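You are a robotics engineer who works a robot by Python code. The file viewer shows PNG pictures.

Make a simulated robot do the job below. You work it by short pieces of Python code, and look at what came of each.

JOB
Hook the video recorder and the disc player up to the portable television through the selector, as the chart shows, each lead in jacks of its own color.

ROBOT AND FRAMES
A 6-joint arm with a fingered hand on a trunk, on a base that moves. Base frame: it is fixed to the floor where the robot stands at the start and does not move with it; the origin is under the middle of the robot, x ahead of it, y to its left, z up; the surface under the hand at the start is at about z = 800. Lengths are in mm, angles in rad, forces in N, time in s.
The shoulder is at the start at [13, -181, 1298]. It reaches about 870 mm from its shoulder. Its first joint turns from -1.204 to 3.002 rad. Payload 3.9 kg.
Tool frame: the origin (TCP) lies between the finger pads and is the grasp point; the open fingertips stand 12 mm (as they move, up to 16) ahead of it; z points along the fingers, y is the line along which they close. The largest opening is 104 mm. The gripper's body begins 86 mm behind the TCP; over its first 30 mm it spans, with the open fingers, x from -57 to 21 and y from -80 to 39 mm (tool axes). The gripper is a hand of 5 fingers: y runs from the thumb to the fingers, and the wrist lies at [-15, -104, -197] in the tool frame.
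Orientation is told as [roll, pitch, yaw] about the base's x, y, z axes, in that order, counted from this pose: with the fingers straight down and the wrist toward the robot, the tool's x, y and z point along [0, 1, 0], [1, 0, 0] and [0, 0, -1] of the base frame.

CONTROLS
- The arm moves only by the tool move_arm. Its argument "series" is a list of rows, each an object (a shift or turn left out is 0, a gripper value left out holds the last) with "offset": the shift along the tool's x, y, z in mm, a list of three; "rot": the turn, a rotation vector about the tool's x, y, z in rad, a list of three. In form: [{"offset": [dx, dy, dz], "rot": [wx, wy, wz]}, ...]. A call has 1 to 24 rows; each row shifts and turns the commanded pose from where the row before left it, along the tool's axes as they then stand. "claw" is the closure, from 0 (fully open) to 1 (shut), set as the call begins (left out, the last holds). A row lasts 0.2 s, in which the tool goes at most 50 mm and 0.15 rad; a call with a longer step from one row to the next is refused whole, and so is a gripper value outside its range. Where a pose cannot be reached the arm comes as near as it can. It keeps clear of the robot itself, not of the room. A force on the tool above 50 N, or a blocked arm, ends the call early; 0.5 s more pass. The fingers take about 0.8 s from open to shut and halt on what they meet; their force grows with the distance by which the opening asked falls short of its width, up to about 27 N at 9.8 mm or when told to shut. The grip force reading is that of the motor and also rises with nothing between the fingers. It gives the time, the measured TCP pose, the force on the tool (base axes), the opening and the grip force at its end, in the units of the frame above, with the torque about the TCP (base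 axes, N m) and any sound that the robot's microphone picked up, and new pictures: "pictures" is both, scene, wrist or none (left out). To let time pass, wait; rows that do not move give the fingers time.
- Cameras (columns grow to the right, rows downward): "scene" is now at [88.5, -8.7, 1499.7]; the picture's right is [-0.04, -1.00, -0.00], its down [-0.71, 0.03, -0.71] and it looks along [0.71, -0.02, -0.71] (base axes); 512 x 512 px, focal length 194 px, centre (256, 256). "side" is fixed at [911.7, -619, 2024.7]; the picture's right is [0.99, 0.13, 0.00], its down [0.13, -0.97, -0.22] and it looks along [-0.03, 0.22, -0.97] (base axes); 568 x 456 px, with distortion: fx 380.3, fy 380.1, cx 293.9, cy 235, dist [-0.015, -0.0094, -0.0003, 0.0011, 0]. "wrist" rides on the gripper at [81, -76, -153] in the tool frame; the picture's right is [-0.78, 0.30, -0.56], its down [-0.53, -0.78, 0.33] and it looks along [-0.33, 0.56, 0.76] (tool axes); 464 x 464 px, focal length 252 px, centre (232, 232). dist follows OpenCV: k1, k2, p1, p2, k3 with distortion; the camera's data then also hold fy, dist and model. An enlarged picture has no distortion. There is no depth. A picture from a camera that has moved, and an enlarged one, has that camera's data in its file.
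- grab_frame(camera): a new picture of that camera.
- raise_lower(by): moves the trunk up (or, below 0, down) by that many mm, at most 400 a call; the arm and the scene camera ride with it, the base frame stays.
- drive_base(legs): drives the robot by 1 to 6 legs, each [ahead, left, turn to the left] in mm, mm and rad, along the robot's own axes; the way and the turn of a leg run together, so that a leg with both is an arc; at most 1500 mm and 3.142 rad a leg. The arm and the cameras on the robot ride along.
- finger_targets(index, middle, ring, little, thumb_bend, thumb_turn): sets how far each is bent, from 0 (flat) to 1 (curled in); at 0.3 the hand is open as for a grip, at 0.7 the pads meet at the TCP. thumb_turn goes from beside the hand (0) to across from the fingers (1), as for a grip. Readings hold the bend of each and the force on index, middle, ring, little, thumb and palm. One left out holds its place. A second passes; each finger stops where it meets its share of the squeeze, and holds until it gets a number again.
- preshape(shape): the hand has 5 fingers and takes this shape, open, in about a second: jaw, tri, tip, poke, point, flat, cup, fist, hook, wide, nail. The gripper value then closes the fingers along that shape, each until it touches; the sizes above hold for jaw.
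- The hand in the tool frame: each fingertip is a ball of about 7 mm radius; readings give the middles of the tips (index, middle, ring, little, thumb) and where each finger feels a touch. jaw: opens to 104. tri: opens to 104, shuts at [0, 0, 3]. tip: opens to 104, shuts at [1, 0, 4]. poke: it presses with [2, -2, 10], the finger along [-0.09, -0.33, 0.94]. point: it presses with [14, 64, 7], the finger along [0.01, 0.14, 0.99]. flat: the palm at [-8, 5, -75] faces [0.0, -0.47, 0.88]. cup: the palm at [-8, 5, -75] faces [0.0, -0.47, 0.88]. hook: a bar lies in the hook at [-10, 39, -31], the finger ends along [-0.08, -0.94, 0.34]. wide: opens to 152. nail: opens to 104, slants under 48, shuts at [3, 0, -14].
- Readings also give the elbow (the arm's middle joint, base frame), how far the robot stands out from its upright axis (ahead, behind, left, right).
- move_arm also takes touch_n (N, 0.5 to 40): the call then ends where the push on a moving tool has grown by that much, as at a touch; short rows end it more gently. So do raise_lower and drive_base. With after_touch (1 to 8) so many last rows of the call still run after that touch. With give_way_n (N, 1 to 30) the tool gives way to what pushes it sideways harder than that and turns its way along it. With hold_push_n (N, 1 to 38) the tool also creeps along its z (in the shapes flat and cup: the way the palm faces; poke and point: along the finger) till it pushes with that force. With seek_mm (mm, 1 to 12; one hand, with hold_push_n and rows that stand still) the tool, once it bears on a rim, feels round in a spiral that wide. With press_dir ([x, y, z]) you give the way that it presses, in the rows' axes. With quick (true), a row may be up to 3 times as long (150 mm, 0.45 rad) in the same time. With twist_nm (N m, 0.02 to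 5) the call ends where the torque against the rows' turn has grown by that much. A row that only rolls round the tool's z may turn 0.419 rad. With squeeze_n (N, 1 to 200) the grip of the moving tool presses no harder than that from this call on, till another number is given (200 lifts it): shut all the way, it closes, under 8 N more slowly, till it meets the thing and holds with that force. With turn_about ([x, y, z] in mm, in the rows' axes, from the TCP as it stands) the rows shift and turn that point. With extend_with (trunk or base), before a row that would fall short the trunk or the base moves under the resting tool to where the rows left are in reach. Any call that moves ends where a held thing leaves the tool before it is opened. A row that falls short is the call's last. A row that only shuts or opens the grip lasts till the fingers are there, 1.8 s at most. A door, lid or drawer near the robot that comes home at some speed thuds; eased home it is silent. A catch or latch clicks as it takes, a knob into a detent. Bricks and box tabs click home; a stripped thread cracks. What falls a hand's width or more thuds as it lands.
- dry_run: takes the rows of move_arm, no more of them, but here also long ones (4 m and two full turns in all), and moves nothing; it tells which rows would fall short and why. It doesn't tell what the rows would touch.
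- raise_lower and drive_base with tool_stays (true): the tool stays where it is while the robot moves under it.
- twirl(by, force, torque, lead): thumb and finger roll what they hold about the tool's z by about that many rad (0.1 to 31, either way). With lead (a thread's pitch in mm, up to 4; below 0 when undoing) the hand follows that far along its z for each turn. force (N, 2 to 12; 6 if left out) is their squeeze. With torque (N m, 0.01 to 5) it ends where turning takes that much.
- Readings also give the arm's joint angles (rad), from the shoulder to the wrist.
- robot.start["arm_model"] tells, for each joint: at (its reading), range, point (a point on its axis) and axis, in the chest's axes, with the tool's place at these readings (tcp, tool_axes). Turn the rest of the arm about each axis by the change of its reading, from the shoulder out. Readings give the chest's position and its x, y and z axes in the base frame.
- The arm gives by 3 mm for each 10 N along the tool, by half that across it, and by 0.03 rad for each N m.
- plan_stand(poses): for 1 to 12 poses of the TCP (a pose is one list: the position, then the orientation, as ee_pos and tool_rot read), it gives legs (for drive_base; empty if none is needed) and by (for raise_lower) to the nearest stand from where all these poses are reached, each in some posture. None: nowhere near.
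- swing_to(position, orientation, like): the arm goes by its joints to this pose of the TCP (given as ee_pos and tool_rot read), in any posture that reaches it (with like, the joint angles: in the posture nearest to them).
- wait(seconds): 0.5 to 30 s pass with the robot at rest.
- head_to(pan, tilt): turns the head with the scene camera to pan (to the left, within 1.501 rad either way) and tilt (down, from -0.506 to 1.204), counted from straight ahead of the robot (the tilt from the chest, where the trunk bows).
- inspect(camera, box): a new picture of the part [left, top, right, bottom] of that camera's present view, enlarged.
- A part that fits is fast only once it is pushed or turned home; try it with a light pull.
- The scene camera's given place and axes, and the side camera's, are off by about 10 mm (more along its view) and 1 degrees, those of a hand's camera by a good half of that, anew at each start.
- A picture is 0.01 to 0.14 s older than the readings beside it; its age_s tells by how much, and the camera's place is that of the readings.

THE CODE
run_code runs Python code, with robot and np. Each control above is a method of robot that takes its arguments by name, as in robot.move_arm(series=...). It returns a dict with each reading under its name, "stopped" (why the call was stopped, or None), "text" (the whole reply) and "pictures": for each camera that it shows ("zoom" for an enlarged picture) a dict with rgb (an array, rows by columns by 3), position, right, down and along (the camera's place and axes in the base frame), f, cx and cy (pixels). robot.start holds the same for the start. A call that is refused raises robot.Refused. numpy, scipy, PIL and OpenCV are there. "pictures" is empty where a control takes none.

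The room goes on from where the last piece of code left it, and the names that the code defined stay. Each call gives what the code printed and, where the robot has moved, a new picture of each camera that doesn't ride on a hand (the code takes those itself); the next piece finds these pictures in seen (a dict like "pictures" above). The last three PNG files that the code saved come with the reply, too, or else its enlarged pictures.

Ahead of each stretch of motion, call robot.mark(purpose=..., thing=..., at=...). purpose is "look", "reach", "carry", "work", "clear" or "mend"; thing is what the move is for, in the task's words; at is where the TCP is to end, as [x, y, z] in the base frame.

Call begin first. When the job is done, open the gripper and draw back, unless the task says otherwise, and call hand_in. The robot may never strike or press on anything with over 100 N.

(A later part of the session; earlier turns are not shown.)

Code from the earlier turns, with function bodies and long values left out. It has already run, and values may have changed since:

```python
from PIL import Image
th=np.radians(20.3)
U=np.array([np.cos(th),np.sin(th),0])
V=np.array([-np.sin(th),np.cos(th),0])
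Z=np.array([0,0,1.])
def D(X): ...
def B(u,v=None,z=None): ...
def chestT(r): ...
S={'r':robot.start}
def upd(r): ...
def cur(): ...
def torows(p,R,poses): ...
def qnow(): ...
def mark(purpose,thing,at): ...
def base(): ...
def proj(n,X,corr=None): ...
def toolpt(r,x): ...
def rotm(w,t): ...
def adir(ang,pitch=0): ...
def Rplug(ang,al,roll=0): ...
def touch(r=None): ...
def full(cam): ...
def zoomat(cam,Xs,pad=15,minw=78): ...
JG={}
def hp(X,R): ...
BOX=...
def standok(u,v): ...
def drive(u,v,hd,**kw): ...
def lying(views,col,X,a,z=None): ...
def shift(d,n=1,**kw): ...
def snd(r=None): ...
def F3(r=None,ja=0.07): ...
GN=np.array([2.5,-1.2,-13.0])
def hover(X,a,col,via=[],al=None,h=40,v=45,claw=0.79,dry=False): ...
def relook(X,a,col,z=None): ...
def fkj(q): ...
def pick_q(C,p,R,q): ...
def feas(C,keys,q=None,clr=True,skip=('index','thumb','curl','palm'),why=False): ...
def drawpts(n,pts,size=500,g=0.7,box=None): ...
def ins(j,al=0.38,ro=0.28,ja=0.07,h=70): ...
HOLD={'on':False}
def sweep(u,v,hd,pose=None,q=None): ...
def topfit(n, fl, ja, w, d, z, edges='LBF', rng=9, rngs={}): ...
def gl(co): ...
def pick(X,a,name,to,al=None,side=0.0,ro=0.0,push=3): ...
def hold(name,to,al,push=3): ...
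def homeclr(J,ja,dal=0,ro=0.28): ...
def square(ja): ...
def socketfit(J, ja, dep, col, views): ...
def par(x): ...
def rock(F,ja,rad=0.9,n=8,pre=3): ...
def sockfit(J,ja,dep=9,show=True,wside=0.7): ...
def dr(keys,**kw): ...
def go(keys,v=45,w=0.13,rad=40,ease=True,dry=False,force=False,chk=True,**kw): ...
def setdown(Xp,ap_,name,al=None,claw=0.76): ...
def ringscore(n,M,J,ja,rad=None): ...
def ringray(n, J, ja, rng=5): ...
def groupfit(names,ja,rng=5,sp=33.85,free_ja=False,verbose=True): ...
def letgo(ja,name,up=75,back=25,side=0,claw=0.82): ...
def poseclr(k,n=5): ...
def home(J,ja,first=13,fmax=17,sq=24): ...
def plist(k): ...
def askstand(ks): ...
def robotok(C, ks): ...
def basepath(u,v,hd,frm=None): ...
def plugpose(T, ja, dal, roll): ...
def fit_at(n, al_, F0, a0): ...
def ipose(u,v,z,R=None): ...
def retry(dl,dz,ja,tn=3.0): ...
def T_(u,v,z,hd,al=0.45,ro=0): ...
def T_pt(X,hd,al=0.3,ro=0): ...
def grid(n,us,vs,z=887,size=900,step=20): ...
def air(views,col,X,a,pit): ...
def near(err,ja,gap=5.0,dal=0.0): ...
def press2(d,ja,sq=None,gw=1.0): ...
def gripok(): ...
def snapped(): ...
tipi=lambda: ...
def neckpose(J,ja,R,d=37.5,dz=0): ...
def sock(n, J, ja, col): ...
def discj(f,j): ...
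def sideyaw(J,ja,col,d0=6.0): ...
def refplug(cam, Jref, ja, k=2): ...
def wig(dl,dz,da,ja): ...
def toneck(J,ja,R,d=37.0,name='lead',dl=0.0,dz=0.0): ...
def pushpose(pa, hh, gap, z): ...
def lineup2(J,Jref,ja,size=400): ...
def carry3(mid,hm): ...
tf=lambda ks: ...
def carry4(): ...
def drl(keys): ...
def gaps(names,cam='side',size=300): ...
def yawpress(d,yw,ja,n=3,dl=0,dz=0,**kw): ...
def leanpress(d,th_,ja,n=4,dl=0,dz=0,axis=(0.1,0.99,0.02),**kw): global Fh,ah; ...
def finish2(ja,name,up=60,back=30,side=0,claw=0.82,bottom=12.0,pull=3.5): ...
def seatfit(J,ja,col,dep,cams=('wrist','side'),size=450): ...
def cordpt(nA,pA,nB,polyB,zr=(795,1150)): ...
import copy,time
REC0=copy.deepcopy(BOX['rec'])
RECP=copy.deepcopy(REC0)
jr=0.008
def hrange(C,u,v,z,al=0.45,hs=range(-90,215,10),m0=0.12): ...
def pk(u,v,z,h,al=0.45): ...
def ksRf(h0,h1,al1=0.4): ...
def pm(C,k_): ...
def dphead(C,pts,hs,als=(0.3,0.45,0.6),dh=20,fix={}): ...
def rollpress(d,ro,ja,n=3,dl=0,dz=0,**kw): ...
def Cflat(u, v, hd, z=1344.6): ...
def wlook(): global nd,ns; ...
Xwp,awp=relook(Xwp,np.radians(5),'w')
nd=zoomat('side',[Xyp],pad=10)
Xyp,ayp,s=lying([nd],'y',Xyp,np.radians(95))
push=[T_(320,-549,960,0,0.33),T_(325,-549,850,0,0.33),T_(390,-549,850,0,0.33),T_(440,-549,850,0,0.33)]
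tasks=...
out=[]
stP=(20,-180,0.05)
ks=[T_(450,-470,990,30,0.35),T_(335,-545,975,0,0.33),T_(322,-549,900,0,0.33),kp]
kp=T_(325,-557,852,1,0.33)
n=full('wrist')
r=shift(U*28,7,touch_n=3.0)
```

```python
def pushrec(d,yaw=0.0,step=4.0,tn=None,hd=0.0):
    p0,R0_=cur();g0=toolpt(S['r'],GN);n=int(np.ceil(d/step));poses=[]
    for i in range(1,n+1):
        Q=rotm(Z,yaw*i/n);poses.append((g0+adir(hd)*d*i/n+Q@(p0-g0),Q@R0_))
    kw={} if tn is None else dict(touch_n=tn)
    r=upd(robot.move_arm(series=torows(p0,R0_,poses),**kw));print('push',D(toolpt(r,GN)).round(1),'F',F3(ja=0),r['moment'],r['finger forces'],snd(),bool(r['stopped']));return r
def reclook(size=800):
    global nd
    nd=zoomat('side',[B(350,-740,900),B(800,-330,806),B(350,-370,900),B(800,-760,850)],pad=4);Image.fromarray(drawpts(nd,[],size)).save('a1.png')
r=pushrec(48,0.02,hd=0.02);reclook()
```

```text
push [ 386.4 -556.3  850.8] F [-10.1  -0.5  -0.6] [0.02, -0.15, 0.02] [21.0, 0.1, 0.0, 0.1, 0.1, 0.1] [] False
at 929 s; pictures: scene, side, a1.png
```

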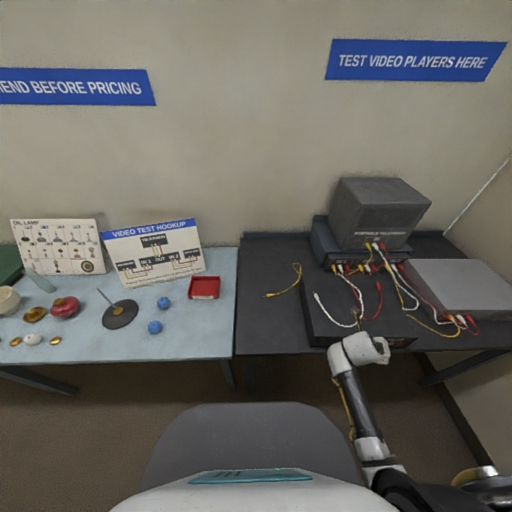

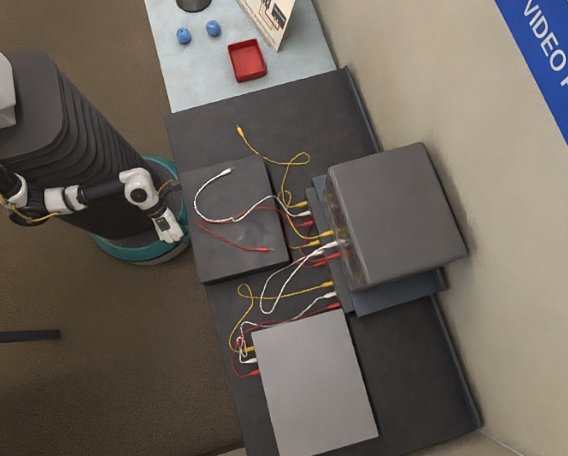

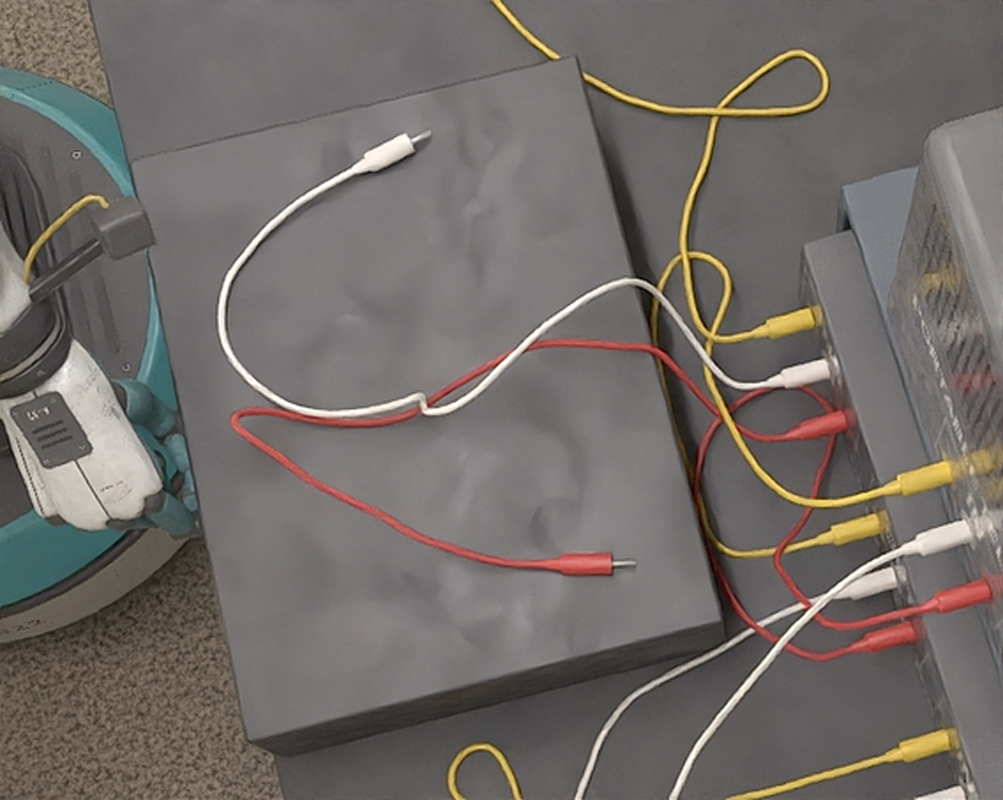

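```python
def wpos():
    global Xwp,awp
    best=None;n=zoomat('side',[Xwp],pad=14)
    for dv in (0,12,-12):
        X,a_,s=lying([n],'w',Xwp+V*dv,awp,z=901.2)
        if best is None or s>best[2]: best=(X,a_,s)
    Xwp,awp,s=best;print('W',D(Xwp).round(1),round(np.degrees(awp)),round(s))
Xwp=B(545,-402,901.2);awp=np.radians(16);wpos()
r=pushrec(14,0.01,hd=0.03);Xwp=Xwp+U*14;wpos();reclook()
```

```text
W [ 536.7 -405.8  901.2] 16 388
push [ 400.  -555.1  850.1] F [-10.9   0.3  -0.3] [0.05, -0.07, 0.01] [22.3, 0.0, 0.1, 0.0, 0.0, 0.0] [] False
W [ 543.8 -392.6  901.2] 24 393
at 930 s; pictures: scene, side, a1.png
```

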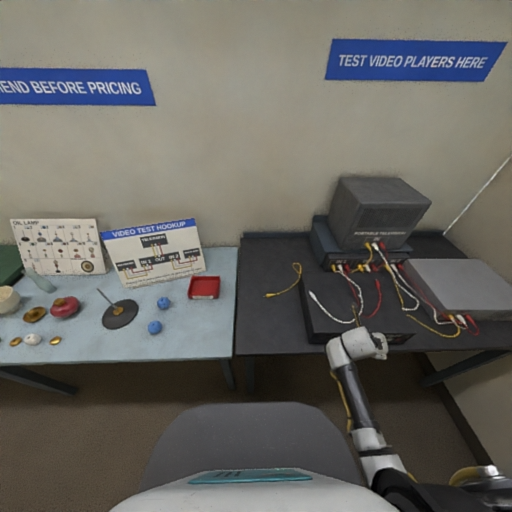

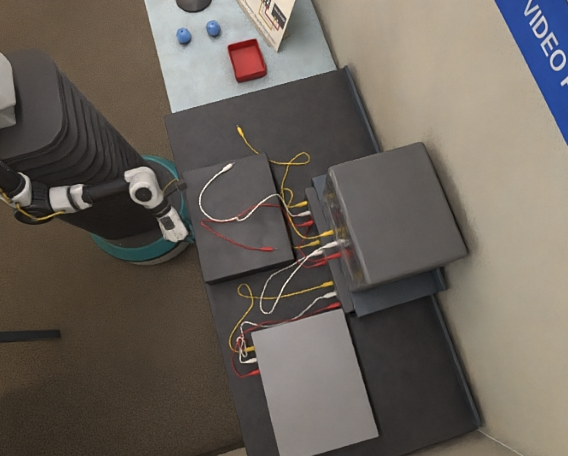

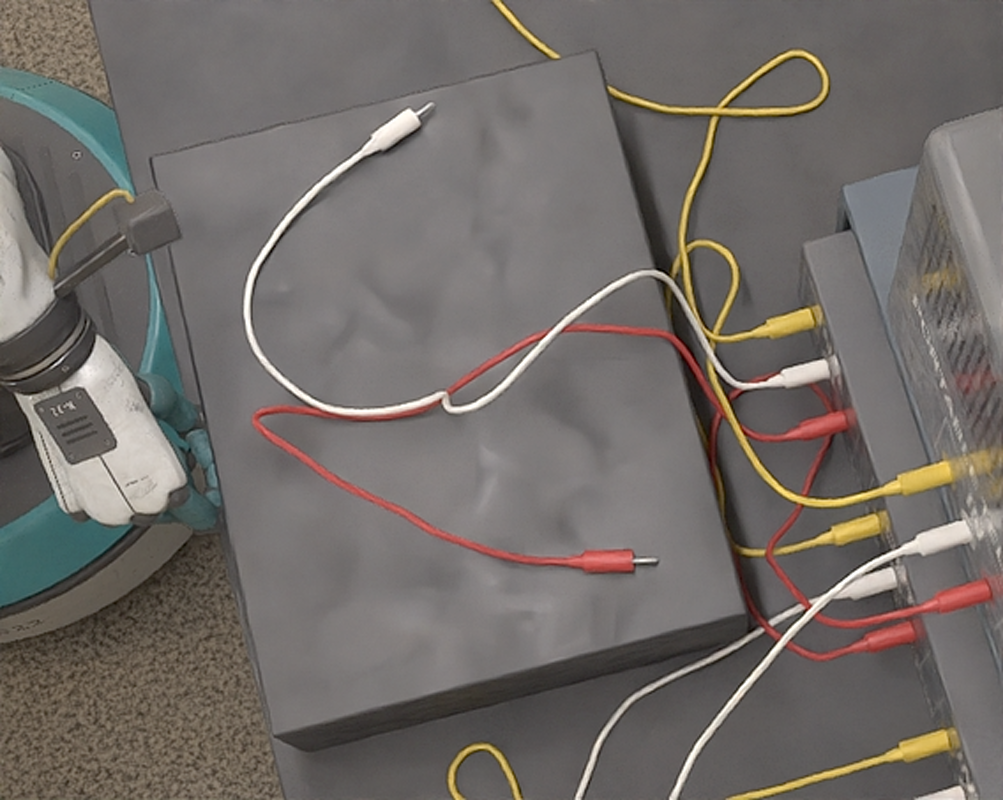

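```python
BOX['rec']=copy.deepcopy(REC0);BOX['rec']['o']=REC0['o']+U*58
mark('mend','white lead',Xwp)
via=[T_(385,-555,852,2,0.33),T_(385,-545,930,4,0.35),T_(440,-480,985,12,0.4)]
hover(Xwp,awp,'w',via=via,al=0.42,h=38,dry=True);print(poseclr(hp(Xwp,Rplug(awp,0.42))),poseclr(T_(550,-470,901,-5,0.42)))
```

```text
robot: would fall short: row 6, 7, 8, 9 (row 6: the arm would meet the robot's body; short by 38.0 mm and 0.052 rad; another posture of the arm reaches the last pose; with exten
n 9 err 0 margin 0.25 maxdq 0.15 end [ 0.19 -0.15  0.    1.62 -0.64 -1.23  1.37] | clear [('index-rec', 17, 0), ('thumb-rec', 18, 0)]
  min cone 0.56
(np.float64(0.27), [('curl-rec', 5), ('index-rec', 7), ('thumb-rec', 9), ('palm-rec', 27), ('neck-rec', 89)]) (np.float64(0.37), [('curl-rec', 5), ('thumb-rec', 6), ('index-rec', 7), ('palm-rec', 26), ('neck-rec', 88)])
at 930 s; pictures: scene, side
```

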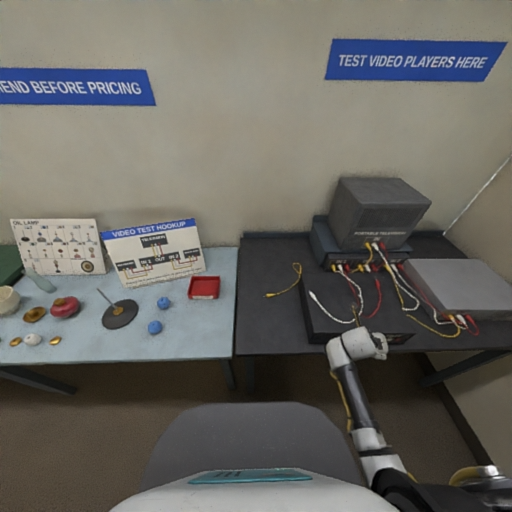

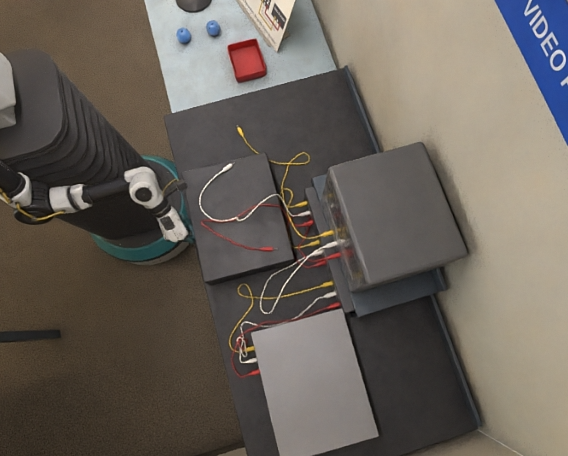

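```python
C=chestT(S['r'])
def elb(k_,C=None):
    C=chestT(S['r']) if C is None else C;q2=pick_q(C,*k_,qnow())
    return None if q2 is None else (fkj(q2)[2][2].round(),q2[:2].round(2))
for h_ in (24,36):
  for al in (0.3,0.42):
    for ro in (0,0.12):
        ks=via+[hp(Xwp+Z*40,Rplug(np.radians(h_),al,ro)),hp(Xwp,Rplug(np.radians(h_),al,ro))];print(h_,al,ro,elb(ks[-1]),drl(ks)[:90])
for k_ in (T_(550,-470,901,-5,0.42),T_(550,-470,901,10,0.42),T_(590,-460,901,10,0.42)): print(elb(k_),drl(via+[k_])[:90])
```

```text
24 0.3 0 (array([ 141., -131., -311.]), array([ 0.22, -0.14])) would fall short: row 4, 5 (row 4: the arm would meet the robot's body; short by 125.0 mm 
24 0.3 0.12 (array([ 150., -144., -310.]), array([ 0.25, -0.1 ])) ok
24 0.42 0 (array([ 122., -134., -317.]), array([ 0.16, -0.13])) would fall short: row 4, 5 (row 4: the arm would meet the robot's body; short by 128.0 mm 
24 0.42 0.12 (array([ 130., -147., -316.]), array([ 0.19, -0.09])) ok
36 0.3 0 (array([ 129., -145., -316.]), array([ 0.19, -0.1 ])) would fall short: row 4, 5 (row 4: the arm would meet the robot's body; short by 116.0 mm 
36 0.3 0.12 (array([ 142., -159., -314.]), array([ 0.22, -0.06])) ok
36 0.42 0 (array([ 112., -153., -322.]), array([ 0.13, -0.08])) would fall short: row 4, 5 (row 4: the arm would meet the robot's body; short by 119.0 mm 
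36 0.42 0.12 (array([ 124., -167., -319.]), array([ 0.17, -0.03])) ok
(array([ 168., -166., -304.]), array([ 0.31, -0.04])) ok
(array([ 142., -181., -314.]), array([0.23, 0.01])) ok
(array([ 182., -176., -298.]), array([ 0.35, -0.01])) ok
at 930 s; pictures: scene, side
```

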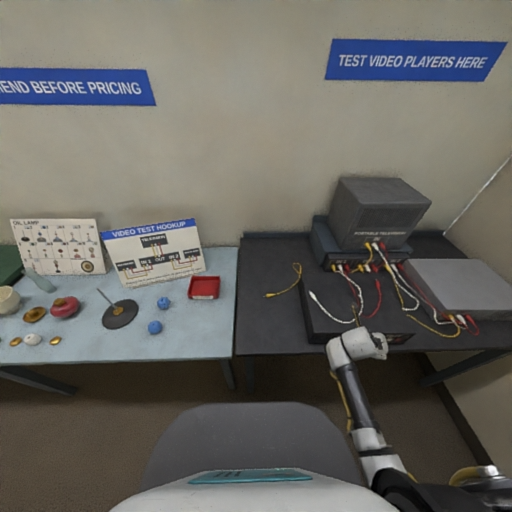

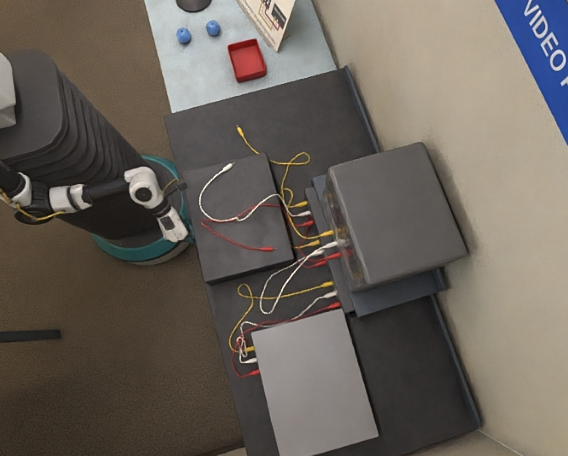

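```python
RW=Rplug(np.radians(28),0.40,0.11)
ks=via+[hp(Xwp+Z*70,RW),hp(Xwp+Z*36,RW)];print(dr(ks),drl(ks+[hp(Xwp,RW)]))
r=go(ks,v=35,rad=20,claw=0.78);Xwp,awp=relook(Xwp,awp,'w')
```

```text
ok ok
plug [ 545.7 -392.   901.2] 26.1 shift [ 2.  -0.2  0. ] score 309
at 934 s; pictures: scene, side, a1.png
```

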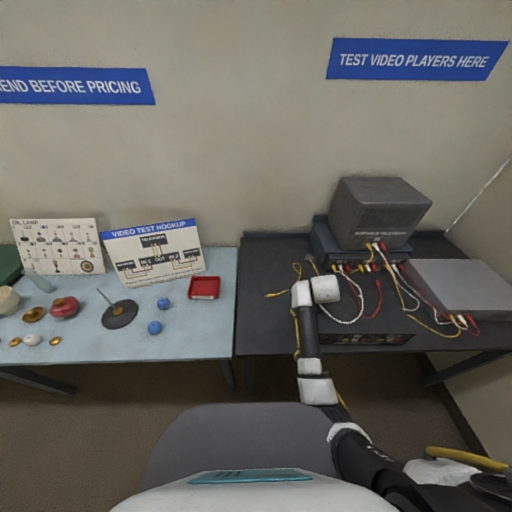

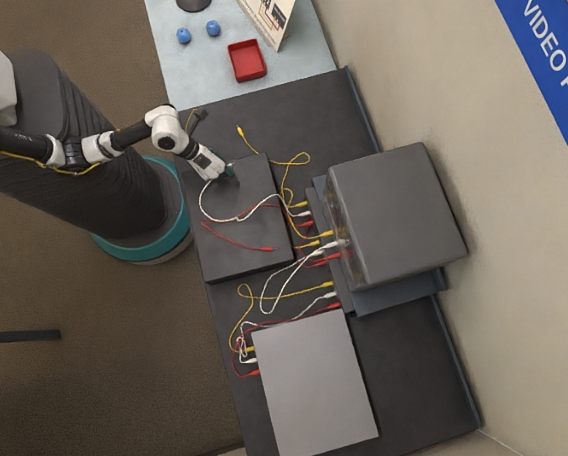

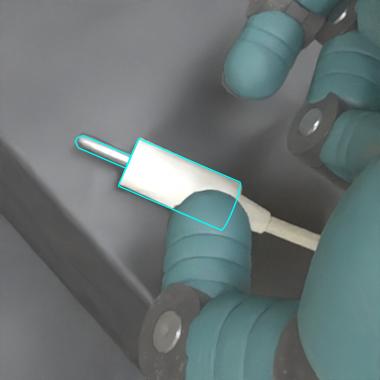

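```python
Xw2=B(560,-478,901.2)
ok=pick(Xwp,awp+np.radians(2),'white lead',Xw2,al=0.40,ro=0.10);print(ok)
```

```text
down G [ 544.1 -391.9  903.1] [-1.4  0.8  1.9] [-0.1, -0.4, 3.5] ['touch: [[-3.5, 22.3, -8.1], -, -, -, -]']
shut G [ 544.4 -391.9  902.8] gap 6.9 [6.1, 0.0, 0.0, 0.0, 4.9, 0.1] ['touch: [[2.4, 6.5, -10.9], -, -, -, [1.9, -7.1, -14.1]]'] [0.4, -0.5, 3.5]
lifted [9.0, 0.0, 0.2, 0.1, 8.6, 0.0] ['touch: [[3.4, 4.0, -12.2], -, -, -, [2.6, -6.8, -13.4]]']
held [23.0]: ahead 15.2 off [-1.1 -0.4  3.2] al 19.5 yaw -0.2
True
at 939 s; pictures: scene, side, a1.png
```

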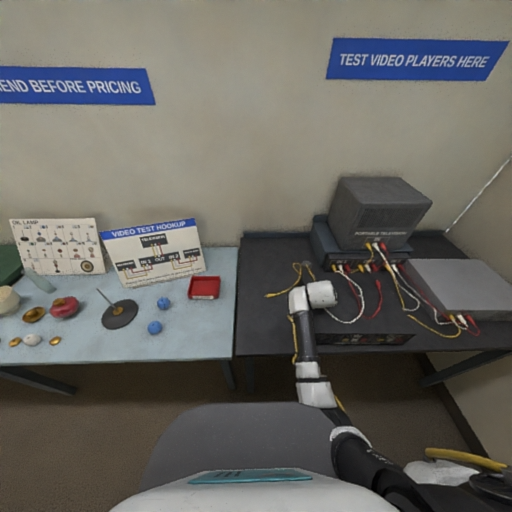

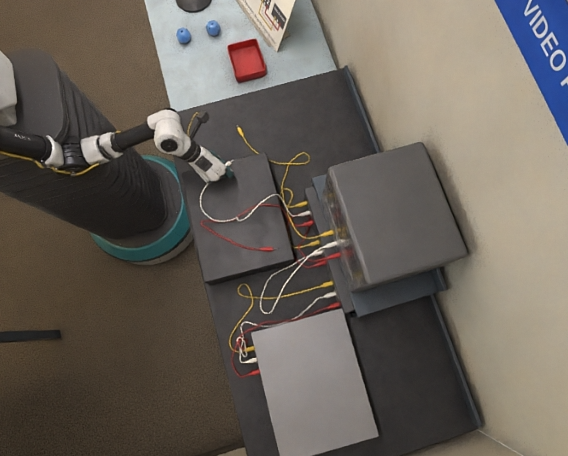

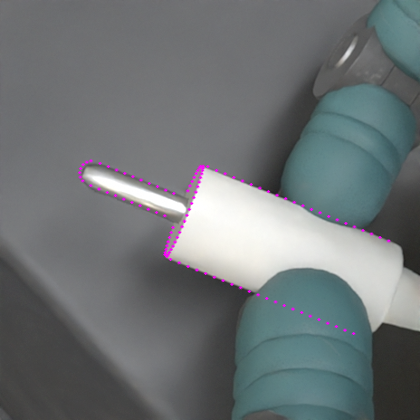

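```python
Xw2=B(548,-482,901.2);R2=Rplug(np.radians(-8),0.36)
mark('mend','white lead',Xw2)
ks=[T_(546,-440,920,10,0.38,0.05),hp(Xw2+Z*16,R2),hp(Xw2+Z*6,R2)];print(dr(ks))
r=go(ks,v=20,w=0.1,rad=12);r=shift(-Z*9,3,touch_n=2.0);print('down',D(toolpt(r,GN)).round(1),r['force'])
mark('clear','white lead',Xw2+Z*70);r=upd(robot.move_arm(series=[{}]*3,claw=0.76));HOLD['on']=False
p,R=cur();r=go([(p+Z*25,R),(p+Z*70-U*30,R)],v=25,rad=10);print(snd())
Xwp,awp=relook(Xw2,np.radians(-5),'w');im=np.asarray(Image.open('a1.png'));reclook(700);Image.fromarray(im).save('a2.png')
```

```text
ok
STOPPED stopped in row 3: the force on the tool changed by as much as was asked; th
down [ 548.3 -482.5  902.2] [0.1, 0.8, 0.5]
[]
plug [ 546.8 -479.3  901.2] -11.3 shift [-1.4  2.5  0. ] score 432
at 945 s; pictures: scene, side, a1.png, a2.png
```

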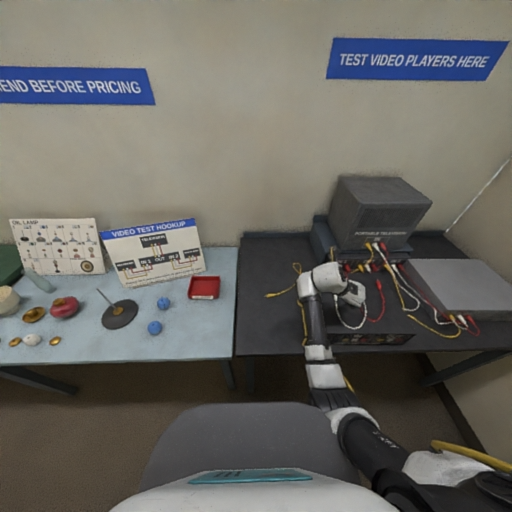

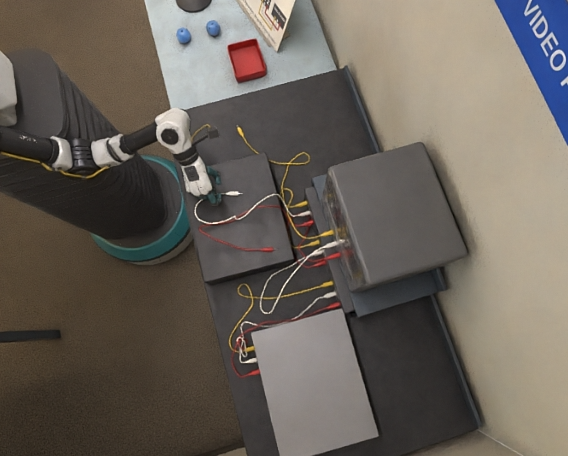

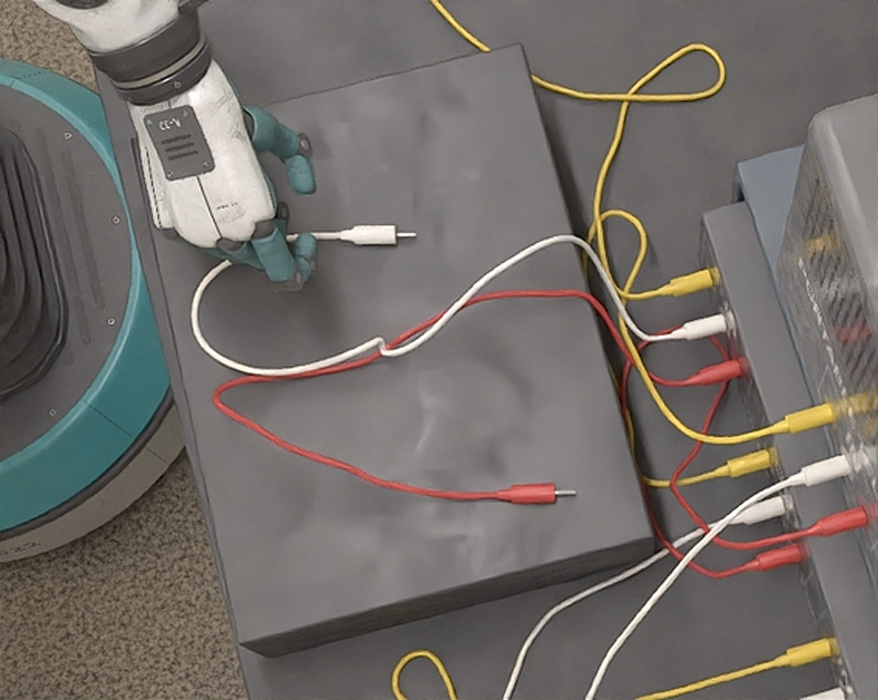

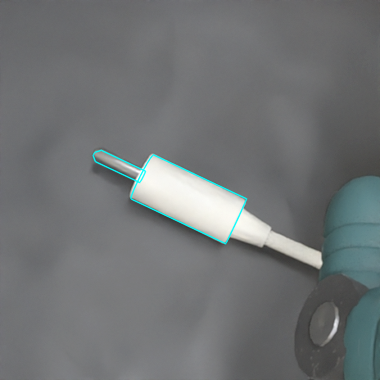

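```python
def recfit(fl,ja_,edges='LBFR',show=True,rngs={}):
    n=zoomat('side',[B(fl[0],fl[1],895),B(fl[0]+300,fl[1]-370,895),B(fl[0],fl[1]-370,895),B(fl[0]+300,fl[1],895)],pad=6)
    for it in range(2): fl,ja_,pts,e=topfit(n,fl,ja_,358,275,895,edges=edges,rng=8 if it==0 else 4,rngs=rngs)
    o=B(fl[0],fl[1],895);cs=np.array([o,o+adir(ja_)*275,o+adir(ja_)*275+adir(ja_-np.pi/2)*358,o+adir(ja_-np.pi/2)*358])
    print('recorder fl',fl,'ja',ja_,'res',e,'corners',[tuple(D(c)[:2].round()) for c in cs],'centre',D(cs.mean(0))[:2].round(1))
    if show: Image.fromarray(drawpts(n,np.vstack([pts,proj(n,cs)]),800)).save('a1.png')
    BOX['rec']=dict(o=o-Z*895,a=adir(ja_),b=adir(ja_-np.pi/2),lo=np.array([0,0,800]),hi=np.array([275,358,895]));return fl,ja_
flr,jr=recfit((409,-370),0.01,rngs={'F':(0.45,0.95),'L':(0.4,0.95)})
for k_ in ('i1Y','i1W','i1R','oY','oW','oR'): print(k_,D(JG[k_]).round(1),D(JG[k_]-adir(0.07)*42).round(1))
```

```text
recorder fl (np.float64(400.7), np.float64(-372.9)) ja 0.0392 res 0.52 corners [(np.float64(401.0), np.float64(-373.0)), (np.float64(675.0), np.float64(-362.0)), (np.float64(690.0), np.float64(-720.0)), (np.float64(415.0), np.float64(-731.0))] centre [ 545.1 -546.4]
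i1Y [ 769.4 -541.3  841. ] [ 727.5 -544.2  841. ]
i1W [ 771.8 -575.   841. ] [ 729.9 -578.   841. ]
i1R [ 774.1 -608.7  841. ] [ 732.2 -611.7  841. ]
oY [ 778.9 -676.2  841. ] [ 737.  -679.1  841. ]
oW [ 781.2 -709.9  841. ] [ 739.3 -712.8  841. ]
oR [ 783.6 -743.6  841. ] [ 741.7 -746.5  841. ]
at 945 s; pictures: a1.png
```

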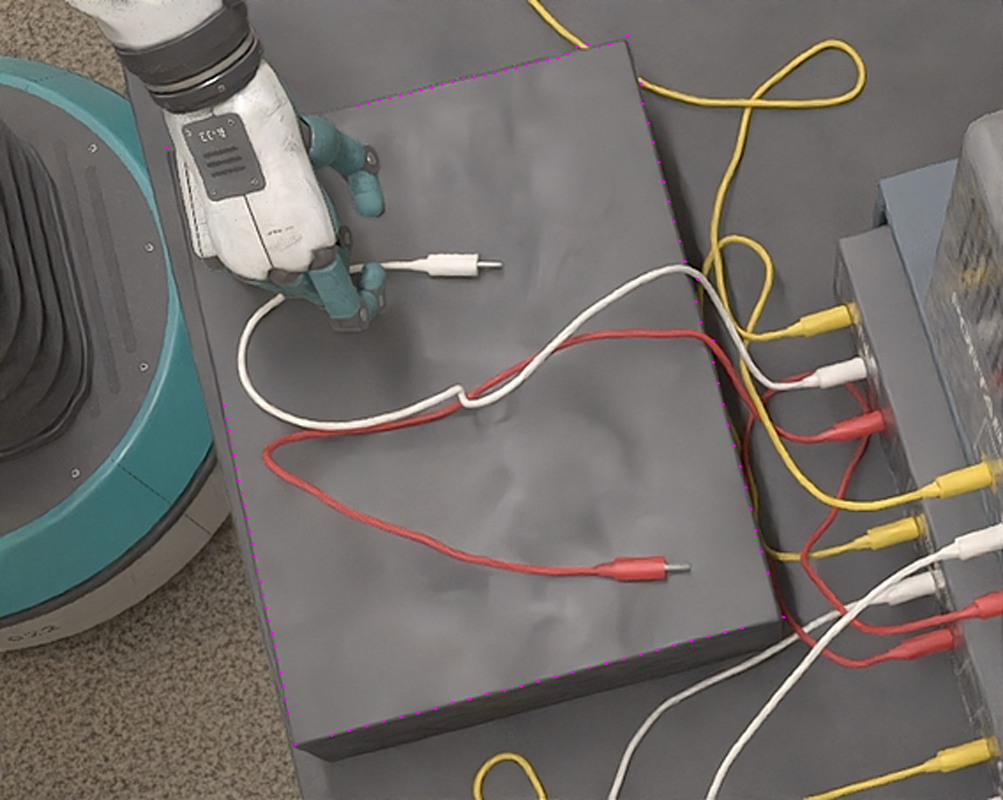

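```python
kp=T_(390,-566,852,3,0.33);mark('reach','video recorder',kp[0])
ks=[T_(430,-530,975,0,0.34),T_(385,-562,940,3,0.33),T_(385,-566,880,3,0.33),kp];print(dr(ks))
r=go(ks,v=35,rad=20,claw=1.0,squeeze_n=10)
mark('work','video recorder',kp[0]+U*50)
r=pushrec(12,0.0,step=3,hd=0.05)
r=pushrec(24,0.015,step=3.5,hd=0.06);Xwp=Xwp+U*22;wpos();flr,jr=recfit((flr[0]+22,flr[1]),jr+0.01,rngs={'F':(0.7,0.95)})
```

```text
ok
push [ 396.8 -565.1  852.1] F [-6.2  1.6  2.3] [0.0, -0.14, -0.1] [5.4, 0.0, 0.0, 0.1, 0.1, 0.0] [] False
push [ 418.9 -563.8  851.4] F [-11.7  -0.8   2.8] [0.06, -0.14, 0.02] [33.4, 0.1, 0.1, 0.0, 0.0, 0.0] [] False
W [ 560.1 -453.7  901.2] -1 392
recorder fl (np.float64(421.6), np.float64(-373.1)) ja 0.0535 res 2.09 corners [(np.float64(422.0), np.float64(-373.0)), (np.float64(696.0), np.float64(-358.0)), (np.float64(715.0), np.float64(-716.0)), (np.float64(441.0), np.float64(-731.0))] centre [ 568.5 -544.5]
at 952 s; pictures: scene, side, a1.png
```

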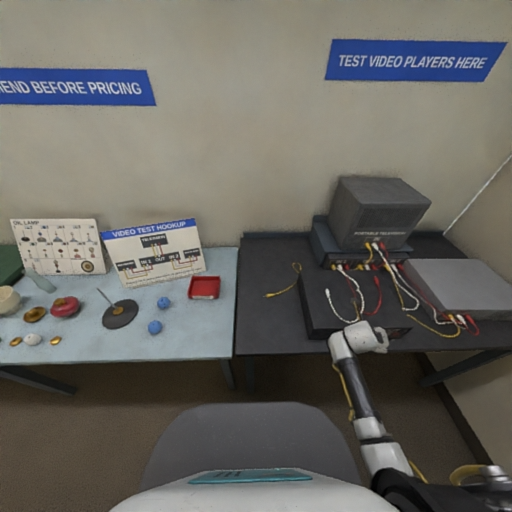

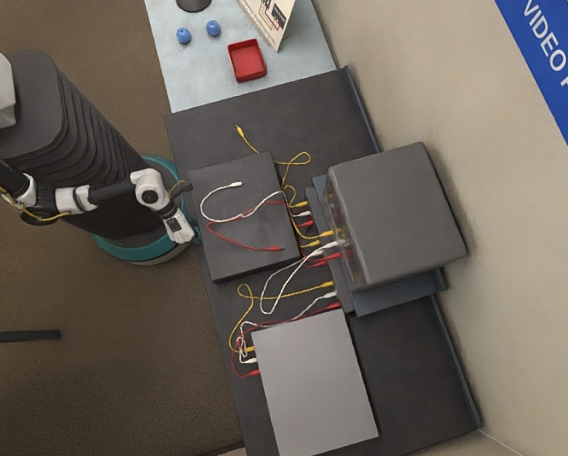

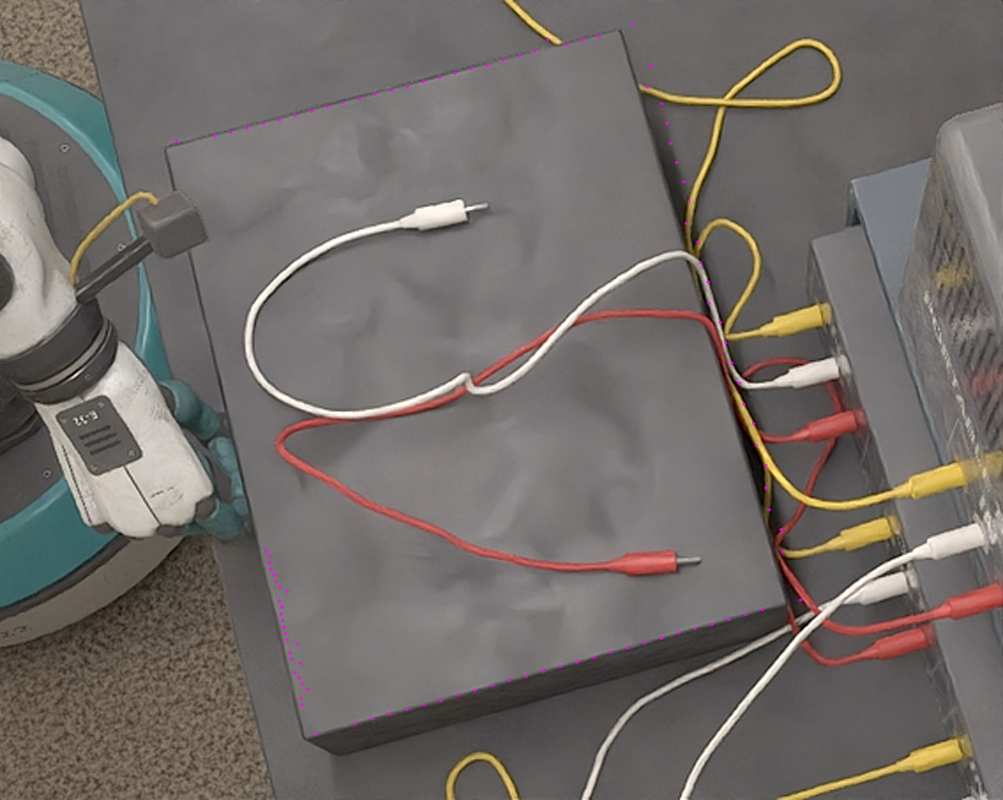

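```python
def gaplook(size=750):
    n=zoomat('side',[B(700,-470,870),B(760,-760,870)],pad=4);Image.fromarray(drawpts(n,[],size)).save('a2.png')
flr,jr=recfit((416,-374),0.07,rngs={'F':(0.7,0.95),'B':(0.05,0.35)})
r=pushrec(12,0.0,step=3,hd=0.07);flr,jr=recfit((flr[0]+11,flr[1]+1),jr,rngs={'F':(0.7,0.95),'B':(0.05,0.35)});gaplook()
```

```text
recorder fl (np.float64(412.1), np.float64(-376.3)) ja 0.0666 res 0.32 corners [(np.float64(412.0), np.float64(-376.0)), (np.float64(686.0), np.float64(-358.0)), (np.float64(710.0), np.float64(-715.0)), (np.float64(436.0), np.float64(-734.0))] centre [ 561.2 -545.8]
push [ 428.4 -563.9  851.1] F [-15.4   0.2   1.7] [0.06, -0.2, 0.06] [36.4, 0.0, 0.0, 0.0, 0.1, 0.0] [] False
recorder fl (np.float64(420.8), np.float64(-376.3)) ja 0.0731 res 0.31 corners [(np.float64(421.0), np.float64(-376.0)), (np.float64(695.0), np.float64(-356.0)), (np.float64(721.0), np.float64(-713.0)), (np.float64(447.0), np.float64(-733.0))] centre [ 571.  -544.8]
at 953 s; pictures: scene, side, a1.png, a2.png
```

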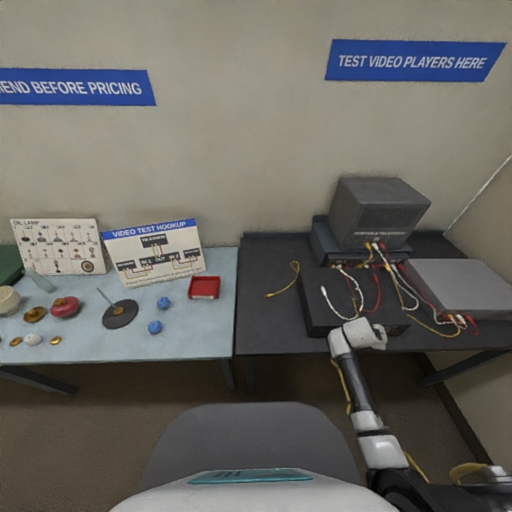

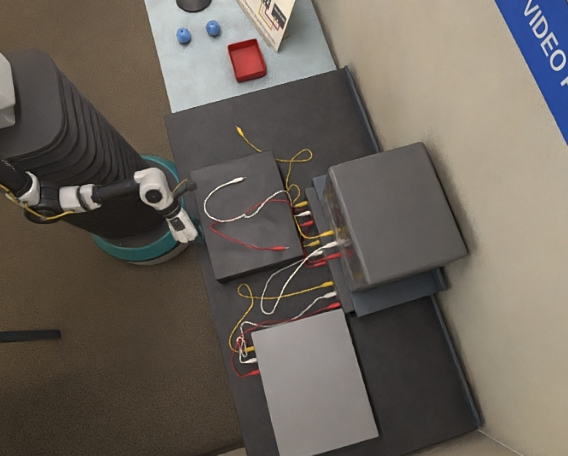

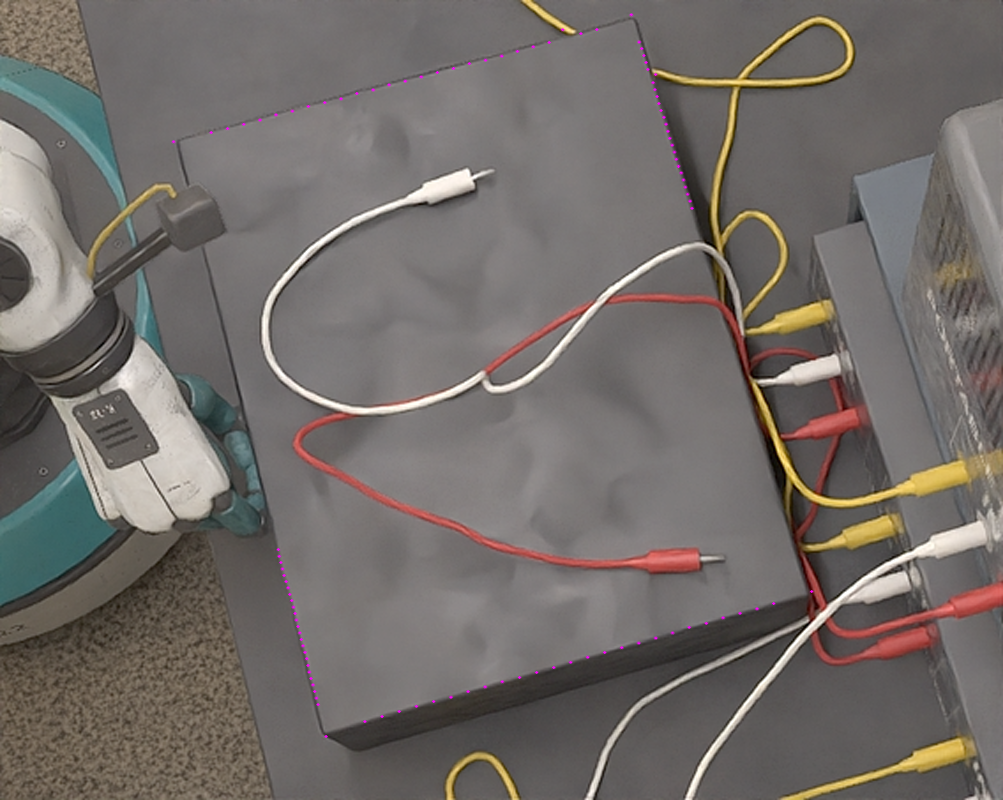

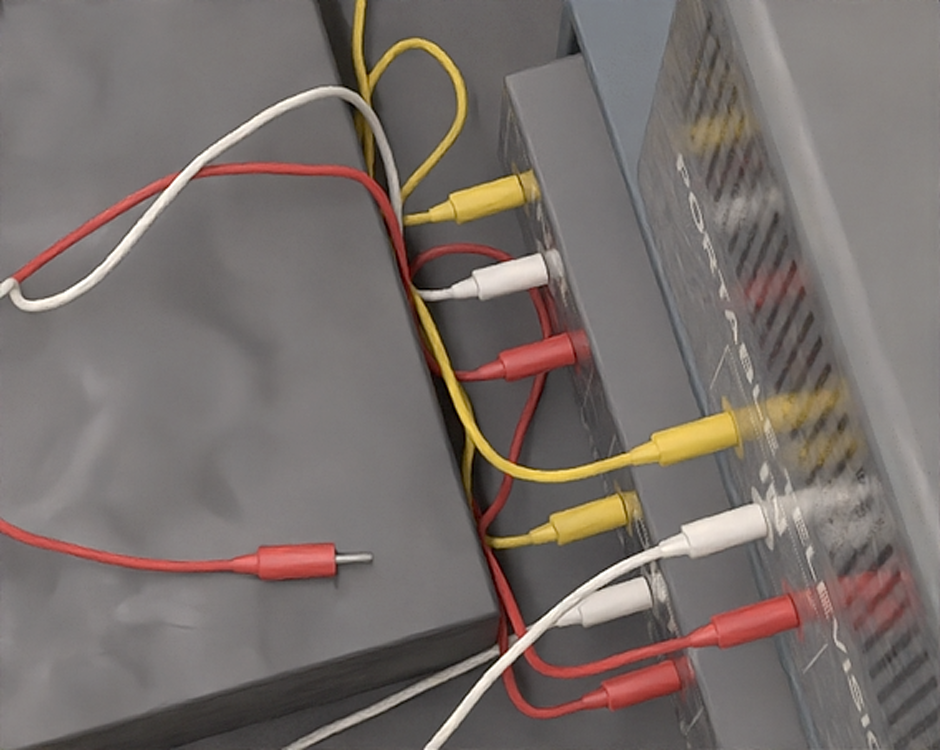

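```python
r=pushrec(7,-0.003,step=2.0,hd=0.06);flr,jr=recfit((flr[0]+5,flr[1]),jr,rngs={'F':(0.7,0.95),'B':(0.05,0.3)});gaplook()
Image.fromarray(np.hstack(gaps(['i1Y','i1W','i1R','oY','oW'],'side',280))).save('a1.png')
```

```text
push [ 430.9 -564.   851.6] F [-19.7  -1.    2.3] [0.11, -0.2, 0.06] [35.7, 0.1, 0.1, 0.0, 0.1, 0.0] [] False
recorder fl (np.float64(424.5), np.float64(-375.3)) ja 0.0737 res 0.27 corners [(np.float64(424.0), np.float64(-375.0)), (np.float64(699.0), np.float64(-355.0)), (np.float64(725.0), np.float64(-712.0)), (np.float64(451.0), np.float64(-732.0))] centre [ 574.8 -543.7]
at 954 s; pictures: scene, side, a2.png, a1.png
```

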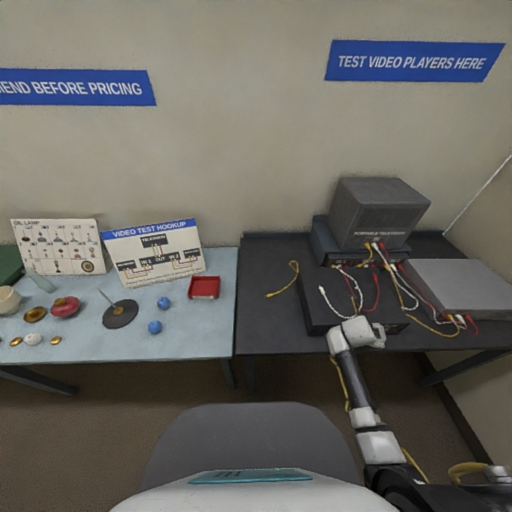

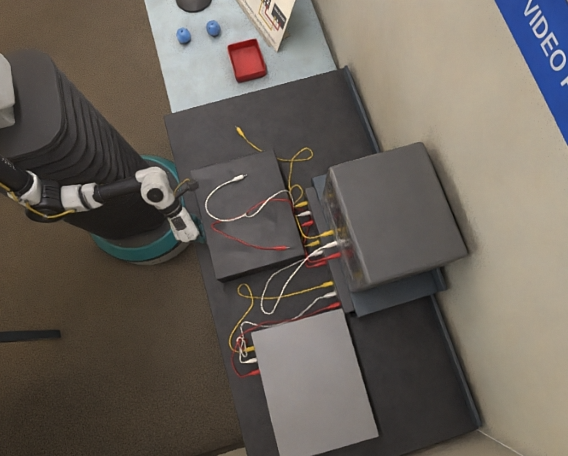

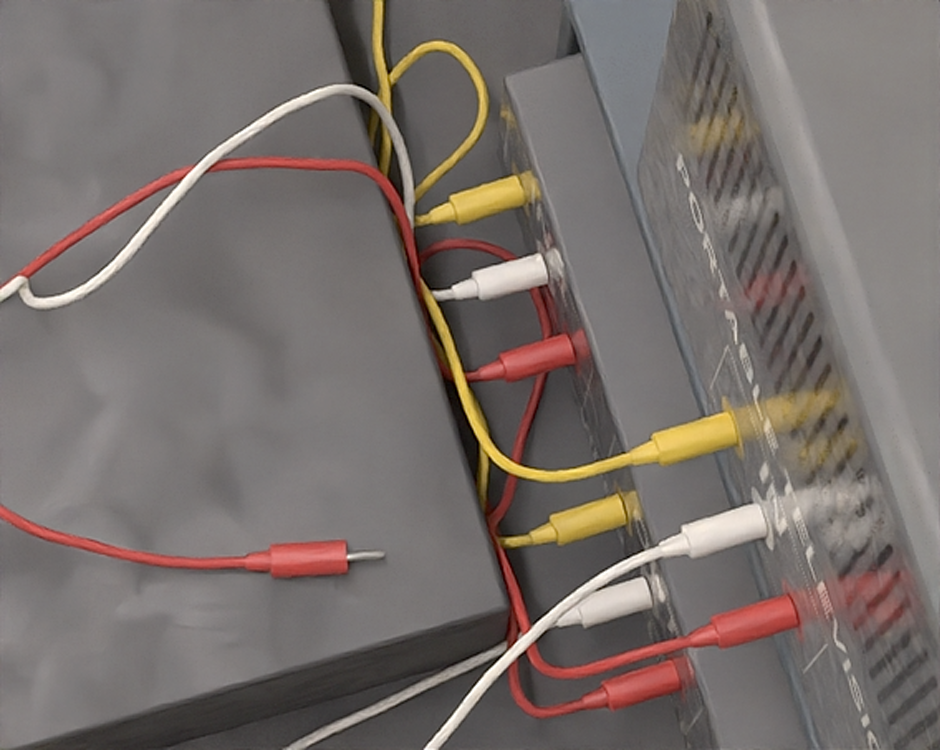

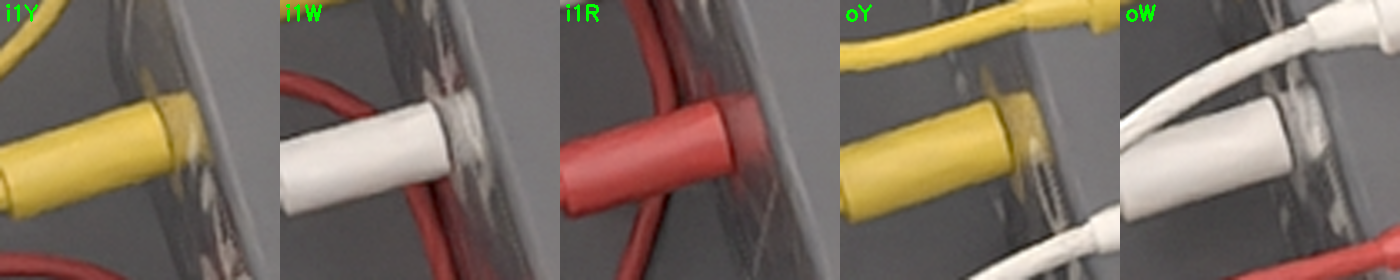

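```python
nd=zoomat('side',[B(650,-685,901)],pad=12);Xr,ar,s=lying([nd],'r',B(648,-686,901.2),np.radians(-10),z=901.2);print(D(Xr).round(1),np.degrees(ar).round(1),s)
Xwp=Xwp+U*12+V*12;wpos()
b,h=base();u0,v0=D(b)[:2];h0=h-th
for z in (1345,1310,1280,1250,1220):
    print(z,[(hh,feas(Cflat(u0,v0,h0,z),pk(*D(Xr)[:2],901,hh,0.45),why=True)) for hh in (-10,-5,0)],'ins',feas(Cflat(u0,v0,h0,z),[T_(330,-700,1000,-30,0.42),T_(360,-700,841,-20,0.42),T_(430,-698,841,4,0.42)],why=True))
```

```text
[ 652.1 -680.3  901.2] -10.3 409.05245575657585
W [ 570.1 -434.8  901.2] 9 381
1345 [(-10, (-1, 'path')), (-5, (-1, 'path')), (0, (-0.03, 'lim'))] ins (-1, 'start')
1310 [(-10, (0.05, 'lim')), (-5, (0.17, 'lim')), (0, (0.26, 'lim'))] ins (-1, 'start')
1280 [(-10, (0.24, 'lim')), (-5, (0.33, 'lim')), (0, (0.4, 'lim'))] ins (-1, 'start')
1250 [(-10, (0.37, 'lim')), (-5, (0.44, 'lim')), (0, (0.5, 'lim'))] ins (-1, 'start')
1220 [(-10, (0.46, 'lim')), (-5, (0.53, 'lim')), (0, (0.59, 'lim'))] ins (-1, 'start')
at 954 s; pictures: 2621_zoom.png, 2623_zoom.png
```

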